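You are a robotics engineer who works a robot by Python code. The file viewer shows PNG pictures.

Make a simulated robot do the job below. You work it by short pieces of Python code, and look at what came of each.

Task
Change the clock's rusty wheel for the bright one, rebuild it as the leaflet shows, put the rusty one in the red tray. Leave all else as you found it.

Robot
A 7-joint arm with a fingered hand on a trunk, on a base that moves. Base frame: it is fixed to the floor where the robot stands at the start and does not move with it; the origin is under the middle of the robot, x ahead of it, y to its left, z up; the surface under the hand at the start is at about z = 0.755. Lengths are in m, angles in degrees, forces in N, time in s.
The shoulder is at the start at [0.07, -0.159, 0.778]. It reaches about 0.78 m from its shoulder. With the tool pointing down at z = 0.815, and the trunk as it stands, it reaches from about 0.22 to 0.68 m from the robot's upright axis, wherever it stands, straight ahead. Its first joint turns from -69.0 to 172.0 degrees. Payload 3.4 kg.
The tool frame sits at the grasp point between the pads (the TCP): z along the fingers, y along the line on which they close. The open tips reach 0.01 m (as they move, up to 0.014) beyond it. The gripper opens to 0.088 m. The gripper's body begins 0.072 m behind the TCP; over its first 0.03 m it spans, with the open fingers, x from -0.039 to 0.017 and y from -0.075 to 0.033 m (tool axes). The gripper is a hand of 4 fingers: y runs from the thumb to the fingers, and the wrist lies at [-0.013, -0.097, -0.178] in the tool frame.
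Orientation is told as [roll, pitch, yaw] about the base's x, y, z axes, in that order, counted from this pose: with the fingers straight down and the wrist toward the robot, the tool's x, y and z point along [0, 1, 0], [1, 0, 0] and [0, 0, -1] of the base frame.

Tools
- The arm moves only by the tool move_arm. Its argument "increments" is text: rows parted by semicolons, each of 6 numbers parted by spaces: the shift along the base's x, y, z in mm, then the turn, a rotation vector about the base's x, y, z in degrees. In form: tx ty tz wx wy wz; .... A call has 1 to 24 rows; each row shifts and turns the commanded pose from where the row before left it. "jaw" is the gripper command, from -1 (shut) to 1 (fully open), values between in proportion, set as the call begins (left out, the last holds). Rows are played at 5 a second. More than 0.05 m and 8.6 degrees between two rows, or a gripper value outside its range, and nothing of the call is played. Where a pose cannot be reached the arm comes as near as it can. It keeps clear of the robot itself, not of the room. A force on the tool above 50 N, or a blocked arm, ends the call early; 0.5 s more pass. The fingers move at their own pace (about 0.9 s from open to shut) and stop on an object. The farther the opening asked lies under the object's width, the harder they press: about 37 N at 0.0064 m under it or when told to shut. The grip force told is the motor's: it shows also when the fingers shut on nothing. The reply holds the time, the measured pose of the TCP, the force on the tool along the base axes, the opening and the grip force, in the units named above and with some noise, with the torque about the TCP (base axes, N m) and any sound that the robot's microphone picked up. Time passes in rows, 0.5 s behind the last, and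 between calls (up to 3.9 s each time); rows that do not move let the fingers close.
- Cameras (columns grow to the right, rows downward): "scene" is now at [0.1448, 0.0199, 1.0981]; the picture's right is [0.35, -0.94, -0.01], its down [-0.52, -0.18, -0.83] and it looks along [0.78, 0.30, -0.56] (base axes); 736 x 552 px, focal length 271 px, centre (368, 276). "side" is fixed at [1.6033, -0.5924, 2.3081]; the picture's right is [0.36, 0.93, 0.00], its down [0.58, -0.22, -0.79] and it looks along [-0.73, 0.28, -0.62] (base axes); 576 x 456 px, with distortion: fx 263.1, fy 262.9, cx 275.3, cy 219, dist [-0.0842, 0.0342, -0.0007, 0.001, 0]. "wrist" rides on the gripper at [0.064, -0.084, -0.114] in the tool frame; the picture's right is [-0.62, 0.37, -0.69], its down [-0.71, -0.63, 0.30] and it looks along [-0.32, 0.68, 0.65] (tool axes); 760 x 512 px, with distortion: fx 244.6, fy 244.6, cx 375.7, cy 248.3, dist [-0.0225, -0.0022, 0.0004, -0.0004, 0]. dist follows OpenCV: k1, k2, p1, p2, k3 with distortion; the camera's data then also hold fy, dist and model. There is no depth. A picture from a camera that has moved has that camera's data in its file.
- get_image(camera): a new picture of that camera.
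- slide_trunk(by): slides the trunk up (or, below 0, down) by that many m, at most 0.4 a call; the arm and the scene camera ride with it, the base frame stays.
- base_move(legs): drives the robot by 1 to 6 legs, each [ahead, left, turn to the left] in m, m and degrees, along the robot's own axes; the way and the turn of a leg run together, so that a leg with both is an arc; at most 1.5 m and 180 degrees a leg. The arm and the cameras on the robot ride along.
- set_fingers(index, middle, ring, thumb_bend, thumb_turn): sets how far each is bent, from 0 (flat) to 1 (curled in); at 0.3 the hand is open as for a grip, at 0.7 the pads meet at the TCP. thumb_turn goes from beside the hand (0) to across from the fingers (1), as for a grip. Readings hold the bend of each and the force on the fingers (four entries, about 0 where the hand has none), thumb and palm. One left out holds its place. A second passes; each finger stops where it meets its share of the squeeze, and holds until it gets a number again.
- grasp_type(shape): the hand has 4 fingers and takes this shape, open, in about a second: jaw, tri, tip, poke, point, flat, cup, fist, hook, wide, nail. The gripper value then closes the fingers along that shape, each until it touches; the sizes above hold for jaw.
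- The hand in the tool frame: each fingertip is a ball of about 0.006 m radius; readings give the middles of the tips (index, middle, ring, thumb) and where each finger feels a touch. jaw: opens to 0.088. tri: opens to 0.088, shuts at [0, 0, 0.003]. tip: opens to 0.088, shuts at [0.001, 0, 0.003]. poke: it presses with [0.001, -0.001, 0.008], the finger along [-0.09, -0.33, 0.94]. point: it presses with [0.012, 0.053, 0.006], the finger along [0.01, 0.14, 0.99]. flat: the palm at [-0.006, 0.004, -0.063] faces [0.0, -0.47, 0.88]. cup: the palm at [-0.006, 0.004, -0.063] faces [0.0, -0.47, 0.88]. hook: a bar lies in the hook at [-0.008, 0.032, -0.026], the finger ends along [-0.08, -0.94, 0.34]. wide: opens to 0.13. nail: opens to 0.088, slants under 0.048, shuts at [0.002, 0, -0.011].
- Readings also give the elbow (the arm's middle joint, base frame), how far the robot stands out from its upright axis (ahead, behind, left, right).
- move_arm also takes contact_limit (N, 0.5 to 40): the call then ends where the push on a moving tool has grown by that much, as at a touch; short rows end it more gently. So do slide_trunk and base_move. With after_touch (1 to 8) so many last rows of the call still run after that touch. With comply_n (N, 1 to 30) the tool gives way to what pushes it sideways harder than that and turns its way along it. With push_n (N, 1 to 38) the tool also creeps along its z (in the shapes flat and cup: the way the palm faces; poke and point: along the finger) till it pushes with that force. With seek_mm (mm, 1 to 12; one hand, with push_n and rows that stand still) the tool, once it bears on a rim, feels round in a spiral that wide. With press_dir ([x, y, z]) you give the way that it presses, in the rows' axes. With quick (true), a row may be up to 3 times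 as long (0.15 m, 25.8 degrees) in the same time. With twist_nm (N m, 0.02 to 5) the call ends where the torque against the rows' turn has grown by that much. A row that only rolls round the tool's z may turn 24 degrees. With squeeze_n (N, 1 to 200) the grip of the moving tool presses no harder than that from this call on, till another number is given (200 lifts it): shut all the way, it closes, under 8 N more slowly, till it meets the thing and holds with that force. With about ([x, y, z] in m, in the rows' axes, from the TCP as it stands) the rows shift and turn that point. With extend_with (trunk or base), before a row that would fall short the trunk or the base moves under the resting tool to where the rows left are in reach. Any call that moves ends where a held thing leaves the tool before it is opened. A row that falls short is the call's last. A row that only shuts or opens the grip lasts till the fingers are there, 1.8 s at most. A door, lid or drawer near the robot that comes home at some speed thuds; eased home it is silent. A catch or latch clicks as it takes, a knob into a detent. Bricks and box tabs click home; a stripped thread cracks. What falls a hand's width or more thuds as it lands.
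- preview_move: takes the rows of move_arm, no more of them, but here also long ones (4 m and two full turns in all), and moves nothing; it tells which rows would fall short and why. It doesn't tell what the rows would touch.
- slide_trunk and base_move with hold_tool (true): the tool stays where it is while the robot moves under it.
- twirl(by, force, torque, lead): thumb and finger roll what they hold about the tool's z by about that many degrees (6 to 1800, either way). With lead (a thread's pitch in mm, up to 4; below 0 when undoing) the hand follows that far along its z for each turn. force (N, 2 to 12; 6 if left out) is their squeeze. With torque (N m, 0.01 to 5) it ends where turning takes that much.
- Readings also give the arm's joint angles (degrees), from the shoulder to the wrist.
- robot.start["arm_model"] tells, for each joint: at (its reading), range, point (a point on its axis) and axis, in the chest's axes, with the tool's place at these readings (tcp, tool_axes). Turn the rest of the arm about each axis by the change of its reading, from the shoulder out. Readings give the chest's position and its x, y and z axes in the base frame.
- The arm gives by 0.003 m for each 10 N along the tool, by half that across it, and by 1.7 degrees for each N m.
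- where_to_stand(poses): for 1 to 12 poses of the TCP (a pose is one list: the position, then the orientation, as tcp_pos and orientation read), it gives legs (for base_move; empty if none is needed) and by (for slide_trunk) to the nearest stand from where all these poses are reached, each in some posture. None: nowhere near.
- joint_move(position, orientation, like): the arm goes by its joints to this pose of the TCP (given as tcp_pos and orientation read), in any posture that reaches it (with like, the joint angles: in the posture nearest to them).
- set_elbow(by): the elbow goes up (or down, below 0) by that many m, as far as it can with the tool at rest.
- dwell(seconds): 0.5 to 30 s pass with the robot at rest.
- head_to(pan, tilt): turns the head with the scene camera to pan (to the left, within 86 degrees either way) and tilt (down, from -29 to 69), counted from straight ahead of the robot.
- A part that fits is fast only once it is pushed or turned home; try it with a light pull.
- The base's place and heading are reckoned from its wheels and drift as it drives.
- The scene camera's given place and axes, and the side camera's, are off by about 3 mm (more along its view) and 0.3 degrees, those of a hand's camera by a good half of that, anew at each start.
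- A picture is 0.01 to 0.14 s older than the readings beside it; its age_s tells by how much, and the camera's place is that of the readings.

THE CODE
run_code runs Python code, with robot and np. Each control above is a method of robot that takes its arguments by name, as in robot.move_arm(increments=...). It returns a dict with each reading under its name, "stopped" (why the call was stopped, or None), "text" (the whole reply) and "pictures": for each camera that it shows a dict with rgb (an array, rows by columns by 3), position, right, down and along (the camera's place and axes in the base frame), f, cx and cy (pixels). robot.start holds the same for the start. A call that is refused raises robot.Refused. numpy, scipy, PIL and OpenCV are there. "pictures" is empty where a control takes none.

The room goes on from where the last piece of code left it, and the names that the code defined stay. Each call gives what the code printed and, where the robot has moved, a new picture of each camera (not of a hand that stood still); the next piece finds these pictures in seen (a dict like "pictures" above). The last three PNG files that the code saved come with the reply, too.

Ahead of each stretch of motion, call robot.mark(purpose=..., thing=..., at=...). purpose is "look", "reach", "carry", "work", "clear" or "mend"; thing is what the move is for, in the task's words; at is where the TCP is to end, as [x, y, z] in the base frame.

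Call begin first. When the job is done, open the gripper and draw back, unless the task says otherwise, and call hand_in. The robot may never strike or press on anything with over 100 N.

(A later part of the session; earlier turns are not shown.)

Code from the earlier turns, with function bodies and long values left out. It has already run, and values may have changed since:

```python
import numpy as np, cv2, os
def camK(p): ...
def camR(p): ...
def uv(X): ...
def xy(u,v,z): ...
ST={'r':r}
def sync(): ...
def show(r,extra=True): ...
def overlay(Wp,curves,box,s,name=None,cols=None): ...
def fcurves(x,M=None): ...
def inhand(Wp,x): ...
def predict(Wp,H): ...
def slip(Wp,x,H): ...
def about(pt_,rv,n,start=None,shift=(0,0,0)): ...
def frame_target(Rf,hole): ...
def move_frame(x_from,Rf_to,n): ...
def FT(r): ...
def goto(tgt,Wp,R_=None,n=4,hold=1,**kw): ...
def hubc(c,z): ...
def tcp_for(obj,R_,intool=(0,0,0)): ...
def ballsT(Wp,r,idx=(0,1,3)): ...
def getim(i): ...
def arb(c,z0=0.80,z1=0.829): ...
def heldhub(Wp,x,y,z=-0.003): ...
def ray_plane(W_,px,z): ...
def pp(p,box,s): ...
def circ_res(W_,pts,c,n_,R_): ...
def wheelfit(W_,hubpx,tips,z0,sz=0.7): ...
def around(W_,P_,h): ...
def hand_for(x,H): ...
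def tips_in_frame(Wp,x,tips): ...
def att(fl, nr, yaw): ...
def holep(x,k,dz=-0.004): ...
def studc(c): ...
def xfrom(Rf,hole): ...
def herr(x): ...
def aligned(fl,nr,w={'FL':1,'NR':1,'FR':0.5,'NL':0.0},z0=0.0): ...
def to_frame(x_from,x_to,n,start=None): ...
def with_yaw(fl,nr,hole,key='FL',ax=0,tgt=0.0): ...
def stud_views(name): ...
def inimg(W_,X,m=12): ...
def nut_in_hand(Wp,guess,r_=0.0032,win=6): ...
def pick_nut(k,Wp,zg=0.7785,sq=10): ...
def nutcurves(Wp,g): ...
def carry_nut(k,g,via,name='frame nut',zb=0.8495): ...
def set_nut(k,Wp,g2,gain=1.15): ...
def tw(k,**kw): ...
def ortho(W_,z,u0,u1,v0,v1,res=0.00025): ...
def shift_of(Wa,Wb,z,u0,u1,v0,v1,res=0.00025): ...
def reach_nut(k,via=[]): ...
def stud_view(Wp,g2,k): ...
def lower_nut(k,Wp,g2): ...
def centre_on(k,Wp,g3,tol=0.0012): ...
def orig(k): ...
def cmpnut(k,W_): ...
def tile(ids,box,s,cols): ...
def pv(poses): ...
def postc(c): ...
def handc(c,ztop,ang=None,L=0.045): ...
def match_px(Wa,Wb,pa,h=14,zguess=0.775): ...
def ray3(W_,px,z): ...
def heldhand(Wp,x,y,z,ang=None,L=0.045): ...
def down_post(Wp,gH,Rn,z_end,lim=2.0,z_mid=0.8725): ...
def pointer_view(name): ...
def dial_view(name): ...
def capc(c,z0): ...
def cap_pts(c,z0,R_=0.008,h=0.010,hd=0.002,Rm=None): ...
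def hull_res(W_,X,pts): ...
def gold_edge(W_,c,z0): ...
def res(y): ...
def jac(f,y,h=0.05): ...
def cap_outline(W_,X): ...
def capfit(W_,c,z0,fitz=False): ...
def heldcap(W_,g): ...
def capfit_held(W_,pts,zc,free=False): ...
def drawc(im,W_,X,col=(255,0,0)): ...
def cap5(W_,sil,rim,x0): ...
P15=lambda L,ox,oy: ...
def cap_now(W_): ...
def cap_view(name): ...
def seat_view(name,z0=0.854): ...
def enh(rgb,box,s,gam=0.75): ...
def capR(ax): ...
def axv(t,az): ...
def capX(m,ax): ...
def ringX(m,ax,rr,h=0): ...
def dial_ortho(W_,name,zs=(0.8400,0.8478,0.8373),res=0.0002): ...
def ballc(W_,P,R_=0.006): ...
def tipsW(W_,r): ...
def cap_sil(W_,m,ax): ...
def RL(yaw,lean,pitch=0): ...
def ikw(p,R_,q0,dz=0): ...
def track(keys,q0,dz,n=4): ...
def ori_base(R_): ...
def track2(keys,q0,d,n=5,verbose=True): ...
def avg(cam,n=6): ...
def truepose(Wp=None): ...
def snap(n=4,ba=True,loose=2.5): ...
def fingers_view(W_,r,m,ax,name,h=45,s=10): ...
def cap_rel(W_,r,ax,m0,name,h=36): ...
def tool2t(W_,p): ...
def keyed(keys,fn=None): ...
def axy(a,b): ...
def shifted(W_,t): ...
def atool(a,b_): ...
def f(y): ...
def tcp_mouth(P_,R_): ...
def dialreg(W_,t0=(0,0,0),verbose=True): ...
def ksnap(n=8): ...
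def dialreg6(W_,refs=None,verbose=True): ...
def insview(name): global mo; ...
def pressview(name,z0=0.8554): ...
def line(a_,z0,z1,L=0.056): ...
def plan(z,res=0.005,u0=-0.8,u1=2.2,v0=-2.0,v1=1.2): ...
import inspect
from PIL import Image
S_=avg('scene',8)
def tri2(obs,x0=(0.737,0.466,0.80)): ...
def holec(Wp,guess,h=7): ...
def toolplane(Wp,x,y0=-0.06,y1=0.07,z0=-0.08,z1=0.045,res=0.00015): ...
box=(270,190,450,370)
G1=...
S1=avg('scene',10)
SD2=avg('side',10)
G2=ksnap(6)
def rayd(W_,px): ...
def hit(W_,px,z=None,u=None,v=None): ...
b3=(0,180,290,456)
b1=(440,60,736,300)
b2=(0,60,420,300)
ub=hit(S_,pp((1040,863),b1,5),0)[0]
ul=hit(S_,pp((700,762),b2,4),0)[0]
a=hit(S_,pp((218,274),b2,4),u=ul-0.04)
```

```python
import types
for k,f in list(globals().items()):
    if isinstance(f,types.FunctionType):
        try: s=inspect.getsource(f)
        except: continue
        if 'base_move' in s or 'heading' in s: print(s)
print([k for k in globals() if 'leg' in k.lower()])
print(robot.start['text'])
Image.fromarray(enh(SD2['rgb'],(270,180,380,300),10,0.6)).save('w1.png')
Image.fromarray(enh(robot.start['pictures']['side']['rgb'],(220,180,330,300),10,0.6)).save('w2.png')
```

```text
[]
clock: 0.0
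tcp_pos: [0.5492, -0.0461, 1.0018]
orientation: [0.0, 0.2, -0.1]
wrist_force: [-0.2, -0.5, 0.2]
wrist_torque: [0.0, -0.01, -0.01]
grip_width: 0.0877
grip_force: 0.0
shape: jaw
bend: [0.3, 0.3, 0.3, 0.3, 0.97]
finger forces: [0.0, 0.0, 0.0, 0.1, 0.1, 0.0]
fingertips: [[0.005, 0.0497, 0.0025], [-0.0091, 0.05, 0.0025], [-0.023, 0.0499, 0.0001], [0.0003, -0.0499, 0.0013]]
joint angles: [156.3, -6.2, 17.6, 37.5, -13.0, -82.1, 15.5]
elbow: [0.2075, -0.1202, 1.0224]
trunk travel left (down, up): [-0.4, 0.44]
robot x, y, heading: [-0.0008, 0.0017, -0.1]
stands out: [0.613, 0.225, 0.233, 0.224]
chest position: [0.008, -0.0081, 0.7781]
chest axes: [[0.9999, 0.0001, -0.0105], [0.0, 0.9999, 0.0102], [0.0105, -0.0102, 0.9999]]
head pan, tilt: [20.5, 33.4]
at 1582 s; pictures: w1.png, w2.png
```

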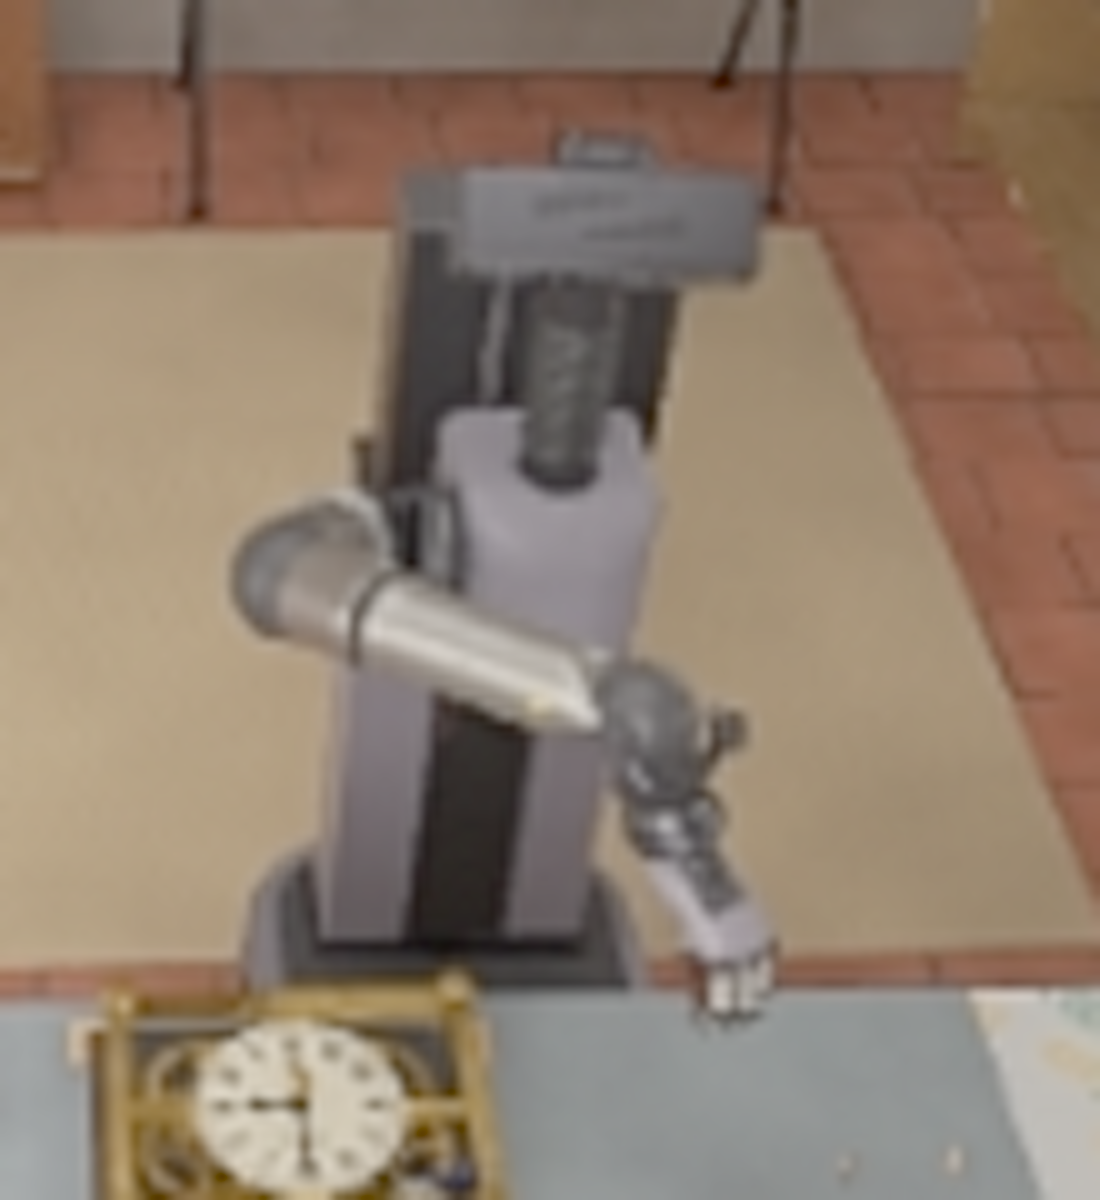

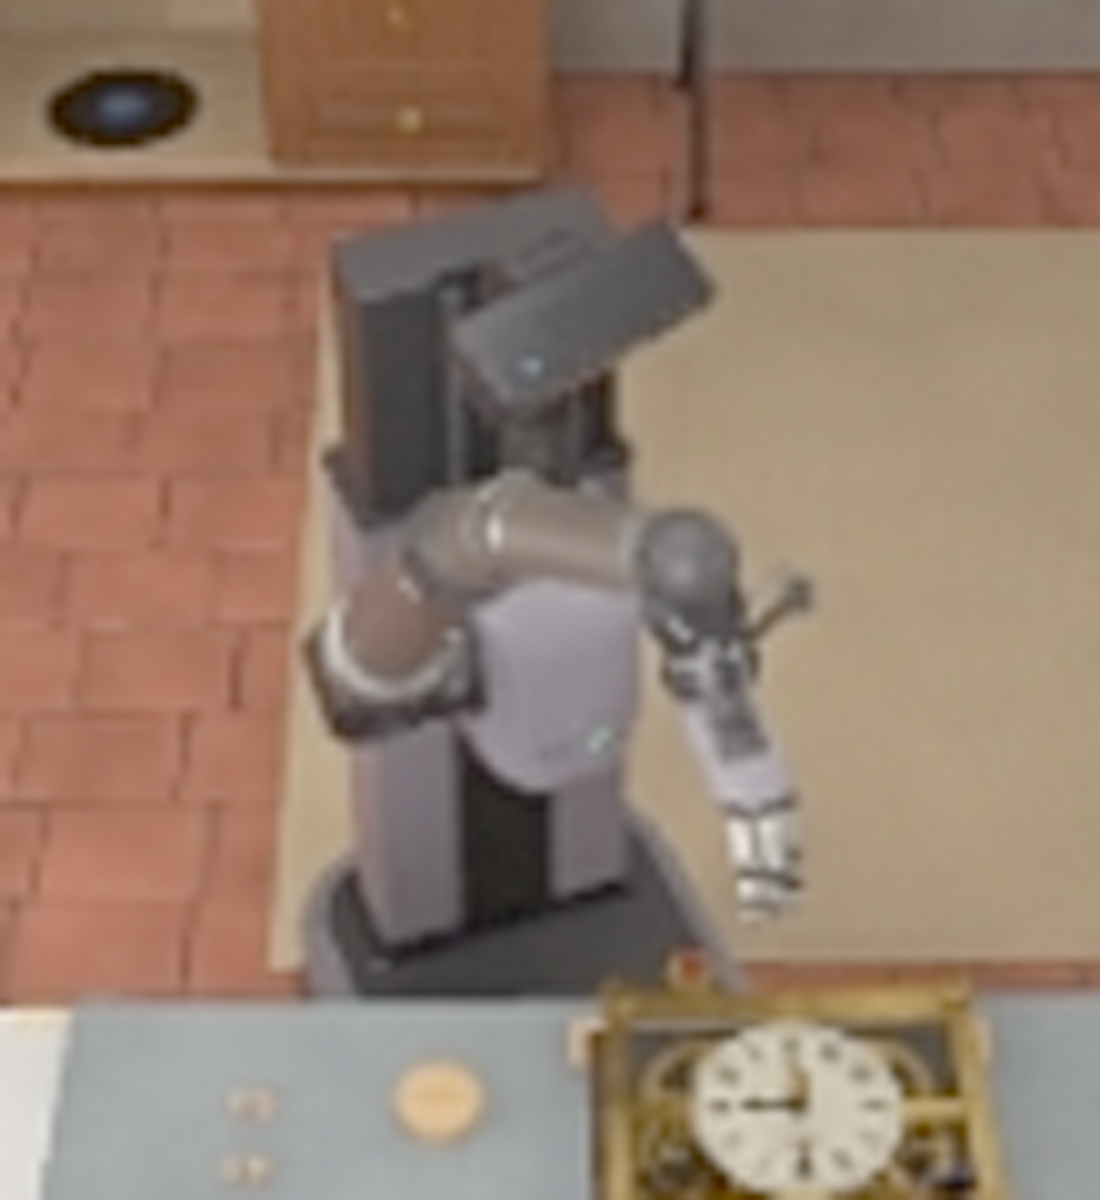

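```python
OBS={'table':(0.44,1.59,-0.49,0.93),'chair1':(0.25,0.75,-1.08,-0.55),'chair2':(1.04,1.54,-0.86,-0.4),'dresser':(-0.95,-0.04,-2.35,-1.87),'chest':(1.97,2.55,-2.35,-1.23),'wallR':(-3,3,-3,-2.33),'wallF':(2.5,3,-3,3)}
def bpose():
    x,y,h=ST['r']['robot x, y, heading']; p=uv(np.array([x,y,0.])); return np.array([p[0],p[1],h+19.8])
def leg_to(A,B):
    th=np.radians(B[2]-A[2]); h=np.radians(A[2])+th/2; d=np.array(B[:2])-A[:2]; k=np.sinc(th/2/np.pi)
    return [float((d@[np.cos(h),np.sin(h)])/k),float((d@[-np.sin(h),np.cos(h)])/k),float(B[2]-A[2])]
def leg_sim(A,L,n=40):
    out=[]
    for s in np.linspace(0,1,n):
        th=np.radians(L[2])*s; h=np.radians(A[2])+th/2; k=np.sinc(th/2/np.pi)*s
        out.append([A[0]+k*(L[0]*np.cos(h)-L[1]*np.sin(h)),A[1]+k*(L[0]*np.sin(h)+L[1]*np.cos(h)),A[2]+L[2]*s])
    return np.array(out)
def dbox(p,b): return np.hypot(max(b[0]-p[0],0,p[0]-b[1]),max(b[2]-p[1],0,p[1]-b[3]))
def route(A,Bs):
    legs=[]
    for B in Bs:
        L=leg_to(A,B); tr=leg_sim(A,L); legs.append(L)
        print(np.round(L,3),'->',np.round(tr[-1],3),{k:round(min(dbox(p,b) for p in tr),3) for k,b in OBS.items() if min(dbox(p,b) for p in tr)<0.6})
        A=np.array(B,float)
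    return legs
A=bpose(); print(A)
legs=route(A,[(-0.16,-1.02,12),(0.36,-1.49,88),(1.2,-1.42,100),(1.755,-1.045,139),(1.95,-0.6,150)])
```

```text
[0.0481 0.4269 0.7   ]
[-0.367 -1.417 11.3  ] -> [-0.16 -1.02 12.  ] {'table': np.float64(0.392), 'chair1': np.float64(0.372)}
[-0.028 -0.755 76.   ] -> [ 0.36 -1.49 88.  ] {'chair1': np.float64(0.351), 'dresser': np.float64(0.476)}
[ 0.011 -0.844 12.   ] -> [  1.2   -1.42 100.  ] {'chair1': np.float64(0.398), 'chair2': np.float64(0.56), 'dresser': np.float64(0.552)}
[ 0.054 -0.681 39.   ] -> [  1.755  -1.045 139.   ] {'table': np.float64(0.579), 'chair1': np.float64(0.564), 'chair2': np.float64(0.284), 'chest': np.float64(0.283)}
[ 0.1   -0.476 11.   ] -> [  1.95  -0.6  150.  ] {'table': np.float64(0.376), 'chair2': np.float64(0.277), 'chest': np.float64(0.284), 'wallF': np.float64(0.55)}
at 1582 s; pictures: none, as the robot has not moved
```

```python
robot.mark(purpose='carry',thing='rusty wheel',at=list(xy(1.413,-0.166,0.79)))
r=robot.base_move(legs=[legs[0]]); show(r); sync(); FT(r)
print(bpose(),r['stands out'])
G2=ksnap(6); SD3=avg('side',6)
Image.fromarray(np.hstack([enh(G1['rgb'],box,5),enh(G2['rgb'],box,5)])).save('w1.png')
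A=bpose()
cs=[np.array([xy(A[0]+R_*np.cos(a),A[1]+R_*np.sin(a),z) for a in np.linspace(0,2*np.pi,60)]) for R_,z in [(0.25,0.0),(0.25,0.2)]]
overlay(SD3,cs,(100,160,280,340),6,'w2.png');
```

```text
t 1589.0 uvz [ 0.3939 -0.9031  0.9507] ori [-0.02  0.07 40.68] F [-0.56 -0.52 -0.9 ] T [-0.009 -0.003  0.02 ] w 0.0193 gf 7.9 stop None
   cmd [0.62 0.45 0.95] tips [[0.0046, 0.0135, 0.0032], [-0.0099, 0.0119, 0.0031], [-0.0226, 0.0089, 0.0001], [0.0005, -0.0168, 0.0021]] ff [5.2, 1.0, 1.0, 0.0, 7.3, 0.0] q [129.3, 22.3, 73.0, 73.5, -68.1, -65.0, 21.2]
   > touch: [[0.0035, 0.0192, -0.0124], [-0.01, 0.022, -0.0126], [-0.0202, 0.0172, -0.0117], [-0.0003, -0.0189, -0.0128]]
   F uvz [-0.56 -0.52 -0.9 ] T uvz [-0.009 -0.003  0.02 ] w 0.0193 ff [5.2, 1.0, 1.0, 0.0, 7.3, 0.0] tips [[0.0046, 0.0135, 0.0032], [0.0005, -0.0168, 0.0021]] touch [[0.0035, 0.0192, -0.0124], [-0.01, 0.022, -0.0126], [-0.0202, 0.0172, -0.0117], [-0.0003, -0.0189, -0.0128]] None
[-0.1648 -1.0297 11.3   ] [0.618, 0.254, 0.255, 0.314]
at 1589 s; pictures: scene, wrist, side, w1.png, w2.png
```

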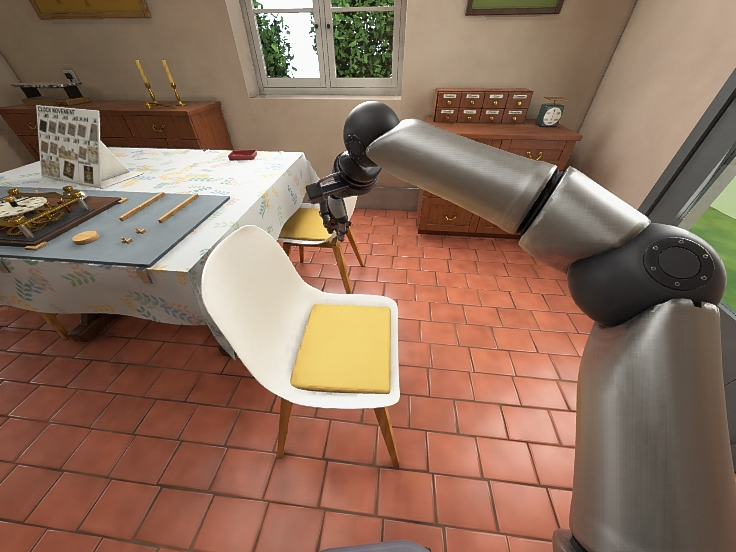

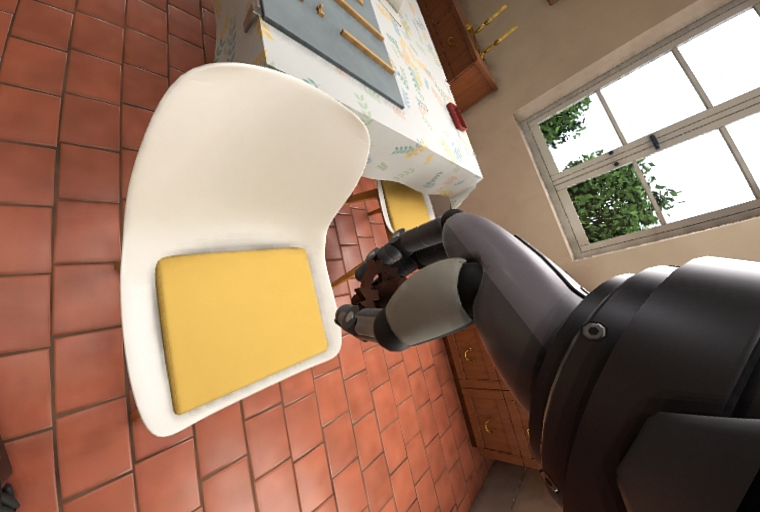

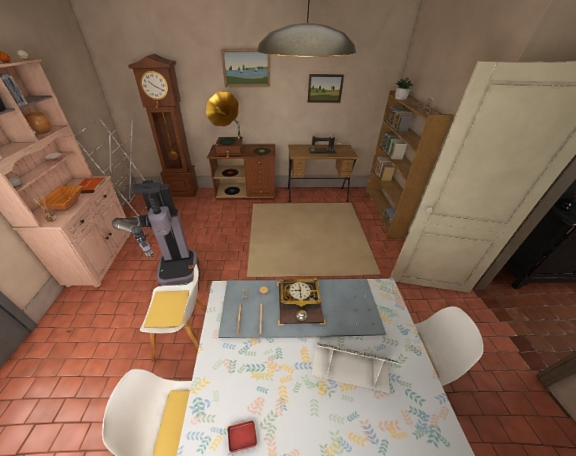

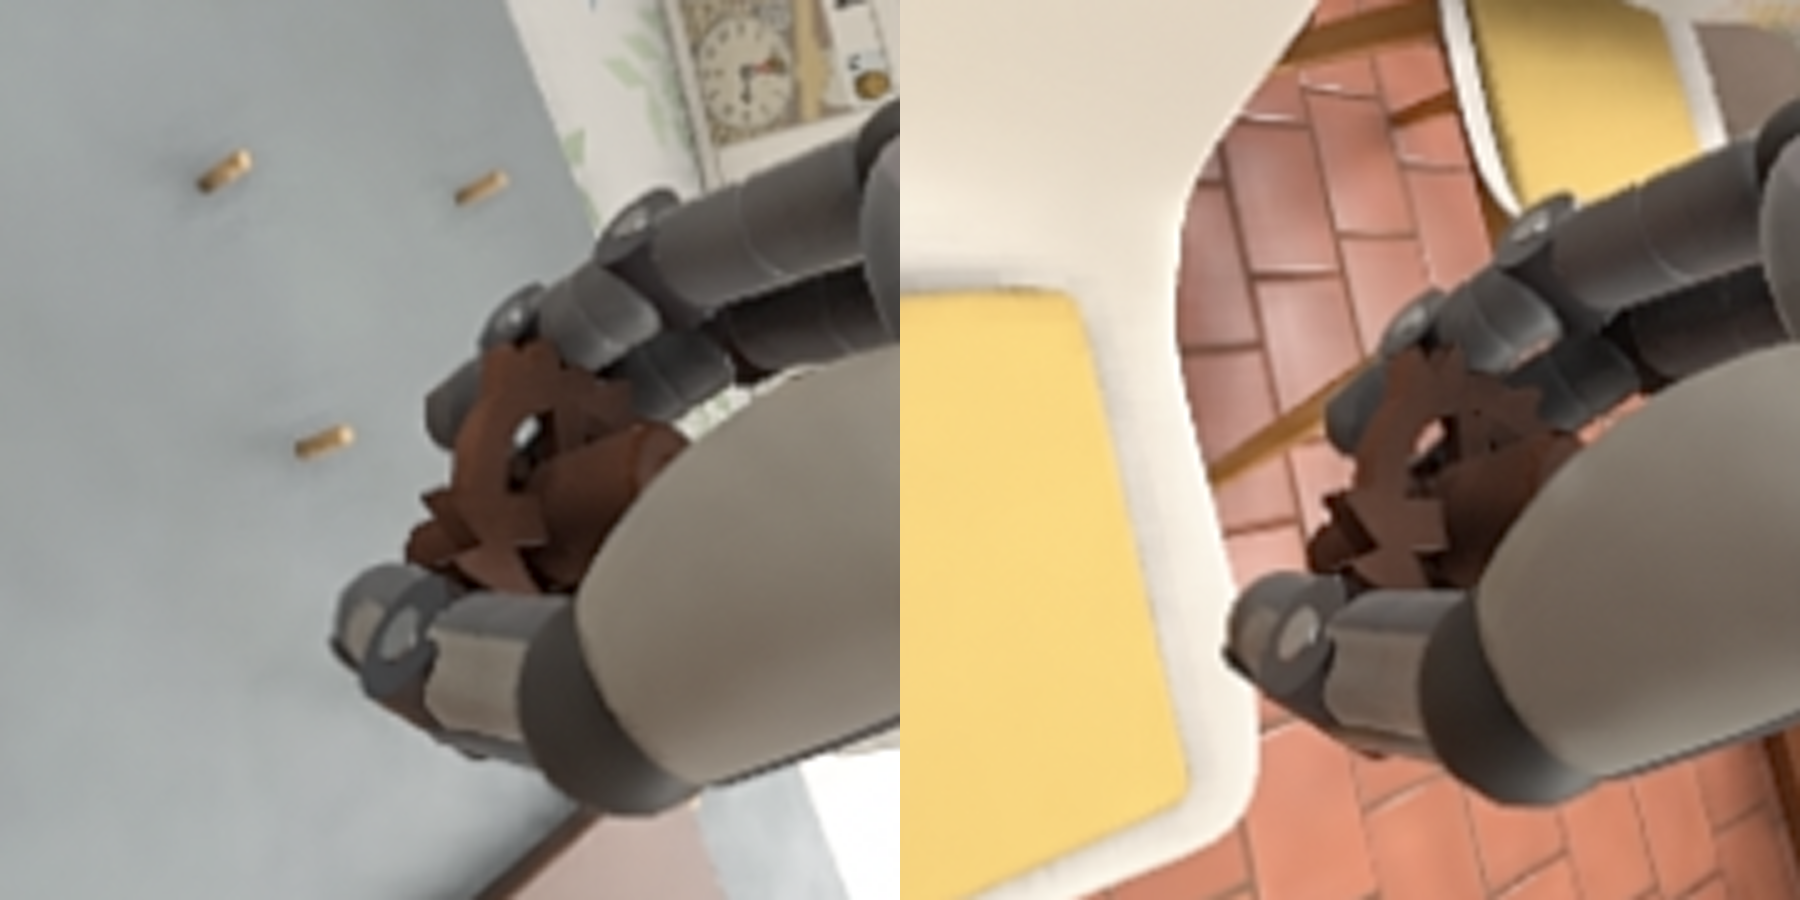

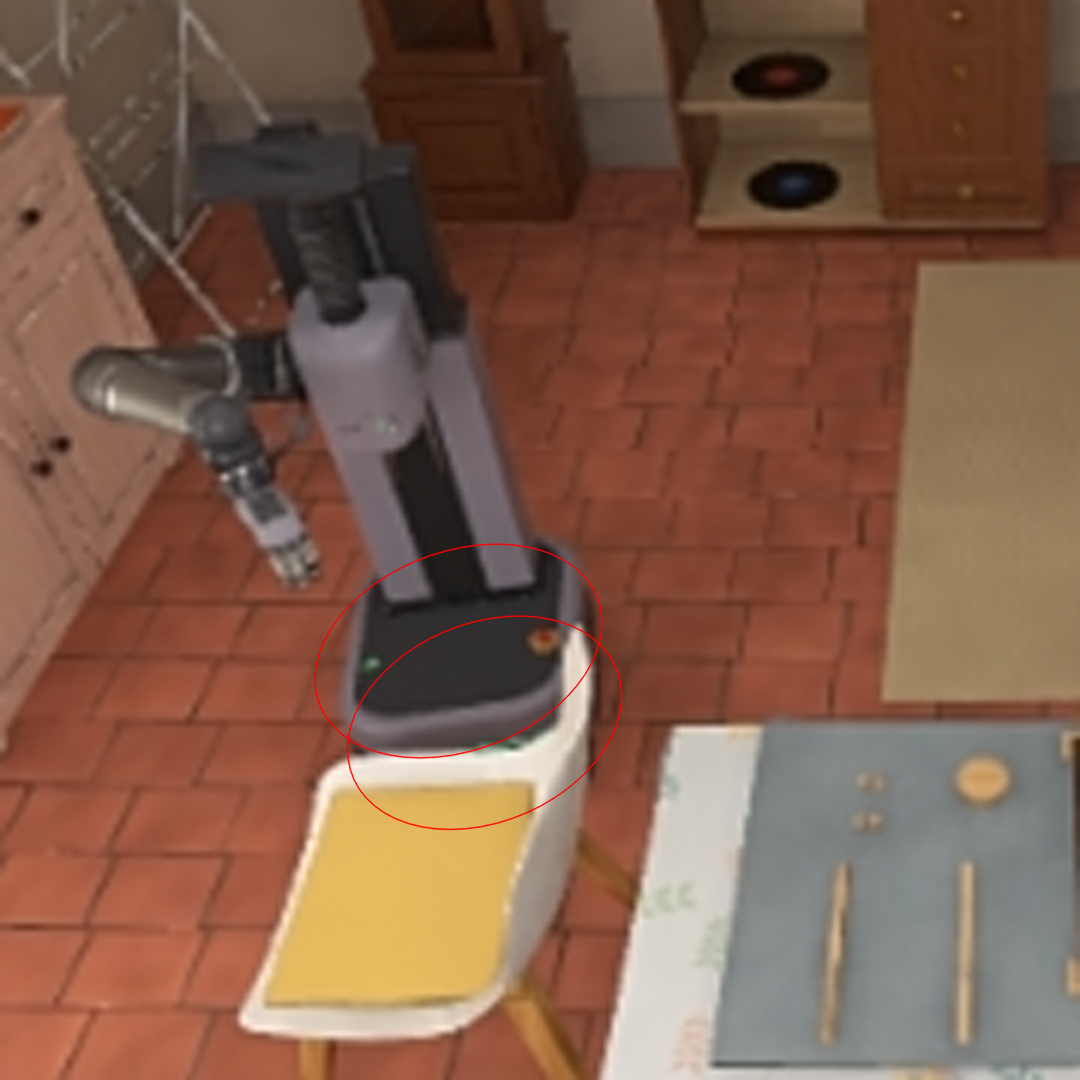

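```python
S2=avg('scene',10)
b4=(210,110,470,300); Image.fromarray(enh(S2['rgb'],b4,7,0.7)).save('w1.png')
b5=(200,300,520,552); Image.fromarray(enh(S2['rgb'],b5,4,0.8)).save('w2.png')
```

```text
at 1589 s; pictures: w1.png, w2.png
```

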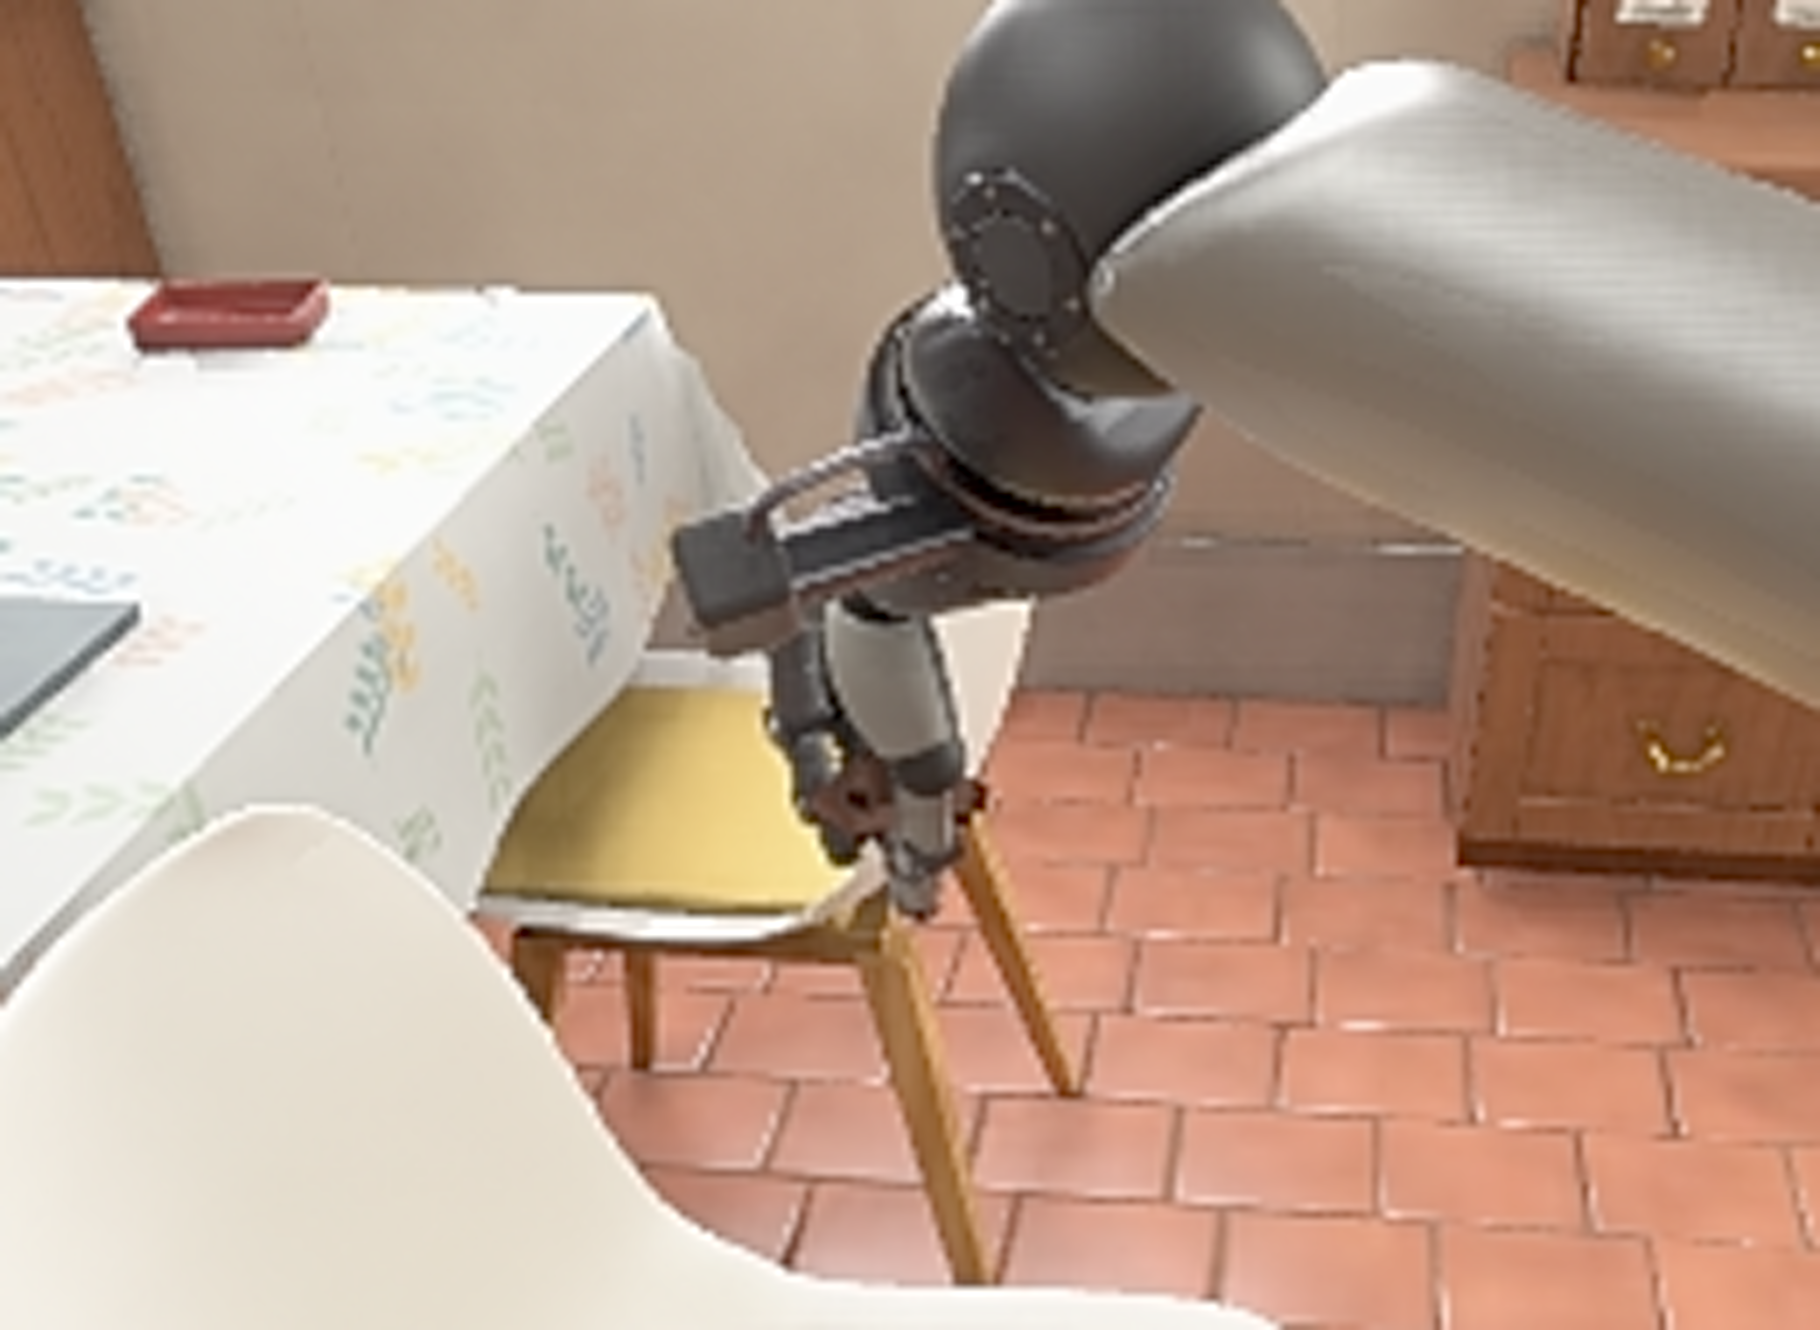

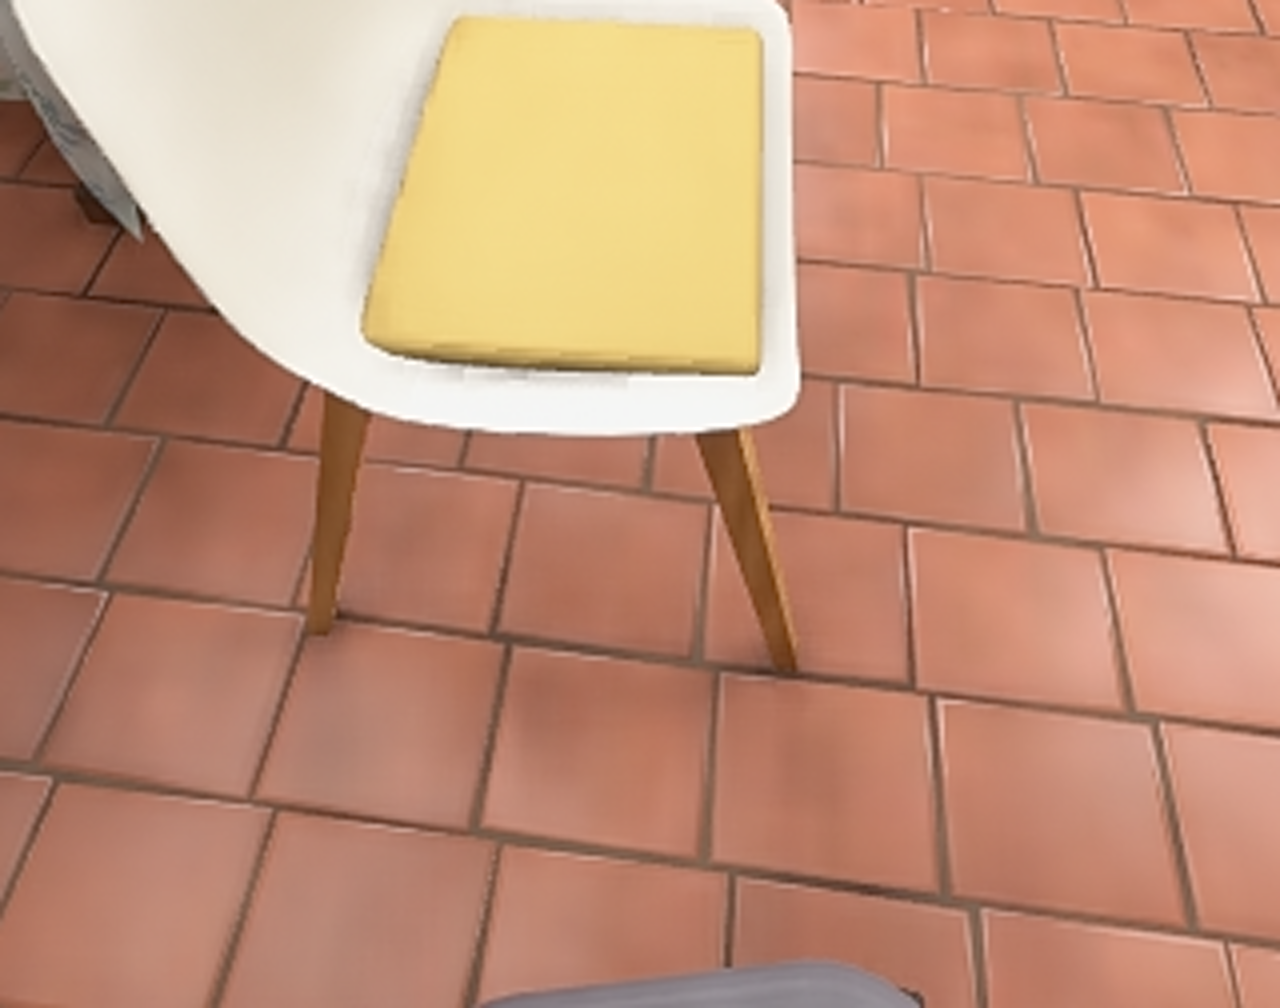

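```python
for nme,p,z in [('c2 far rear foot',(1072,1097),0),('c2 far front foot',(643,1070),0),('chest plinth L',(1458,865),0),('chest plinth',(1818,882),0),('wall',(1200,695),0),('chest back',(1447,712),0),('table far right',(650,297),0.762),('tray nl',(140,350),0.762),('tray nr',(305,346),0.762)]:
    print(nme,np.round(hit(S2,pp(p,b4,7),z),3))
print('chest top back-left',hit(S2,pp((1508,47),b4,7),z=0.78), hit(S2,pp((1508,47),b4,7),u=2.48))
print('cloth flare',hit(S2,pp((770,485),b4,7),u=1.62))
for nme,p,z in [('c1 near rear foot',(318,632),0),('c1 near front foot',(787,668),0),('seat corner',(797,405),0.45),('base front',(750,963),0.22)]:
    print(nme,np.round(hit(S2,pp(p,b5,4),z),3))
print(bpose())
```

```text
c2 far rear foot [ 1.51  -0.799  0.   ]
c2 far front foot [ 1.505 -0.344  0.   ]
chest plinth L [ 2.02  -1.209  0.   ]
chest plinth [ 2.029 -1.639  0.   ]
wall [ 2.441 -0.861  0.   ]
chest back [ 2.428 -1.205  0.   ]
table far right [ 1.544 -0.462  0.762]
tray nl [ 1.368 -0.122  0.762]
tray nr [ 1.391 -0.241  0.762]
chest top back-left [ 2.5737 -1.1908  0.78  ] [ 2.48   -1.1844  0.7955]
cloth flare [ 1.62   -0.5205  0.5842]
c1 near rear foot [ 0.284 -0.632  0.   ]
c1 near front foot [ 0.306 -1.083  0.   ]
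seat corner [ 0.34  -1.059  0.45 ]
base front [ 0.078 -1.051  0.22 ]
[-0.1648 -1.0297 11.3   ]
at 1589 s; pictures: none, as the robot has not moved
```

```python
def rect_pts(b,n=60):
    u0,u1,v0,v1=b; t=np.linspace(0,1,n)
    return np.vstack([np.c_[u0+(u1-u0)*t,v0+0*t],np.c_[u0+(u1-u0)*t,v1+0*t],np.c_[u0+0*t,v0+(v1-v0)*t],np.c_[u1+0*t,v0+(v1-v0)*t]])
OB2={'table':(0.46,1.57,-0.48,0.92),'chair1':(0.275,0.75,-1.095,-0.57),'chair2':(1.05,1.52,-0.815,-0.33),'c2back':(1.08,1.46,-0.84,-0.7),'dresser':(-0.95,-0.04,-2.35,-1.87),'chest':(1.985,2.45,-2.35,-1.185),'wallF':(2.43,2.6,-2,0.5)}
def clr(P_,b,ha=0.245,hl=0.235,rr=0.10):
    q=rect_pts(b)-P_[:2]; h=np.radians(P_[2]); a=np.abs(q@[np.cos(h),np.sin(h)])-(ha-rr); l=np.abs(q@[-np.sin(h),np.cos(h)])-(hl-rr)
    return (np.hypot(np.maximum(a,0),np.maximum(l,0))+np.minimum(np.maximum(a,l),0)-rr).min()
def route(A,Bs):
    legs=[]
    for B in Bs:
        L=leg_to(A,B); tr=leg_sim(A,L,60); legs.append(L); c={k:round(float(min(clr(p,b) for p in tr)),3) for k,b in OB2.items()}
        print(np.round(L,3),'->',np.round(tr[-1],3),{k:v for k,v in c.items() if v<0.3})
        A=np.array(B,float)
    return legs
def onarc(h,R=0.85,G=(1.7525,-1.0),hg=141.5):
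    C=np.array(G)+R*np.array([np.cos(np.radians(hg)),np.sin(np.radians(hg))]); return (*(C-R*np.array([np.cos(np.radians(h)),np.sin(np.radians(h))])),h)
A=bpose()
legs=route(A,[(0.34,-1.50,78),onarc(108),onarc(168)])
```

```text
[ 0.03 -0.73 66.7 ] -> [ 0.34 -1.5  78.  ] {'chair1': 0.109, 'dresser': 0.213}
[ 0.17  -1.032 30.   ] -> [  1.35   -1.279 108.   ] {'chair1': 0.114, 'chair2': 0.185, 'c2back': 0.16, 'dresser': 0.236}
[ 0.   -0.89 60.  ] -> [  1.919  -0.648 168.   ] {'table': 0.131, 'chair2': 0.052, 'c2back': 0.08, 'chest': 0.043, 'wallF': 0.242}
at 1589 s; pictures: none, as the robot has not moved
```

```python
robot.mark(purpose='carry',thing='rusty wheel',at=list(xy(1.413,-0.166,0.79)))
r=robot.base_move(legs=legs[:2]); show(r); sync(); FT(r)
print(bpose(),r['stands out'])
G3=ksnap(6); SD4=avg('side',6); S3=avg('scene',10)
Image.fromarray(np.hstack([enh(G2['rgb'],box,5),enh(G3['rgb'],box,5)])).save('w1.png')
Image.fromarray(enh(S3['rgb'],(0,0,736,552),2,0.8)).save('w2.png')
Image.fromarray(enh(G3['rgb'],(0,0,760,512),2,0.8)).save('w3.png')
```

```text
t 1598.0 uvz [ 1.1773 -0.7273  0.9505] ori [  0.03   0.1  137.99] F [ 0.34  0.23 -0.4 ] T [-0.013  0.006  0.   ] w 0.0197 gf 8.2 stop None
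   cmd [ 0.3939 -0.9031  0.9507] tips [[0.0046, 0.0135, 0.0032], [-0.0087, 0.013, 0.003], [-0.0226, 0.0089, 0.0001], [0.0007, -0.0167, 0.0007]] ff [5.1, 0.7, 1.1, 0.0, 7.1, 0.1] q [129.3, 22.3, 73.0, 73.5, -68.1, -65.0, 21.2]
   > touch: [[0.0031, 0.0185, -0.0119], [-0.0092, 0.0214, -0.012], [-0.0224, 0.0176, -0.0116], [0.0005, -0.0187, -0.0131]]
   > cut short: leg 1
   F uvz [ 0.34  0.23 -0.4 ] T uvz [-0.013  0.006  0.   ] w 0.0197 ff [5.1, 0.7, 1.1, 0.0, 7.1, 0.1] tips [[0.0046, 0.0135, 0.0032], [0.0007, -0.0167, 0.0007]] touch [[0.0031, 0.0185, -0.0119], [-0.0092, 0.0214, -0.012], [-0.0224, 0.0176, -0.0116], [0.0005, -0.0187, -0.0131]] None
[  1.3762  -1.2599 108.5   ] [0.618, 0.247, 0.266, 0.313]
at 1598 s; pictures: scene, wrist, side, w1.png, w2.png, w3.png
```

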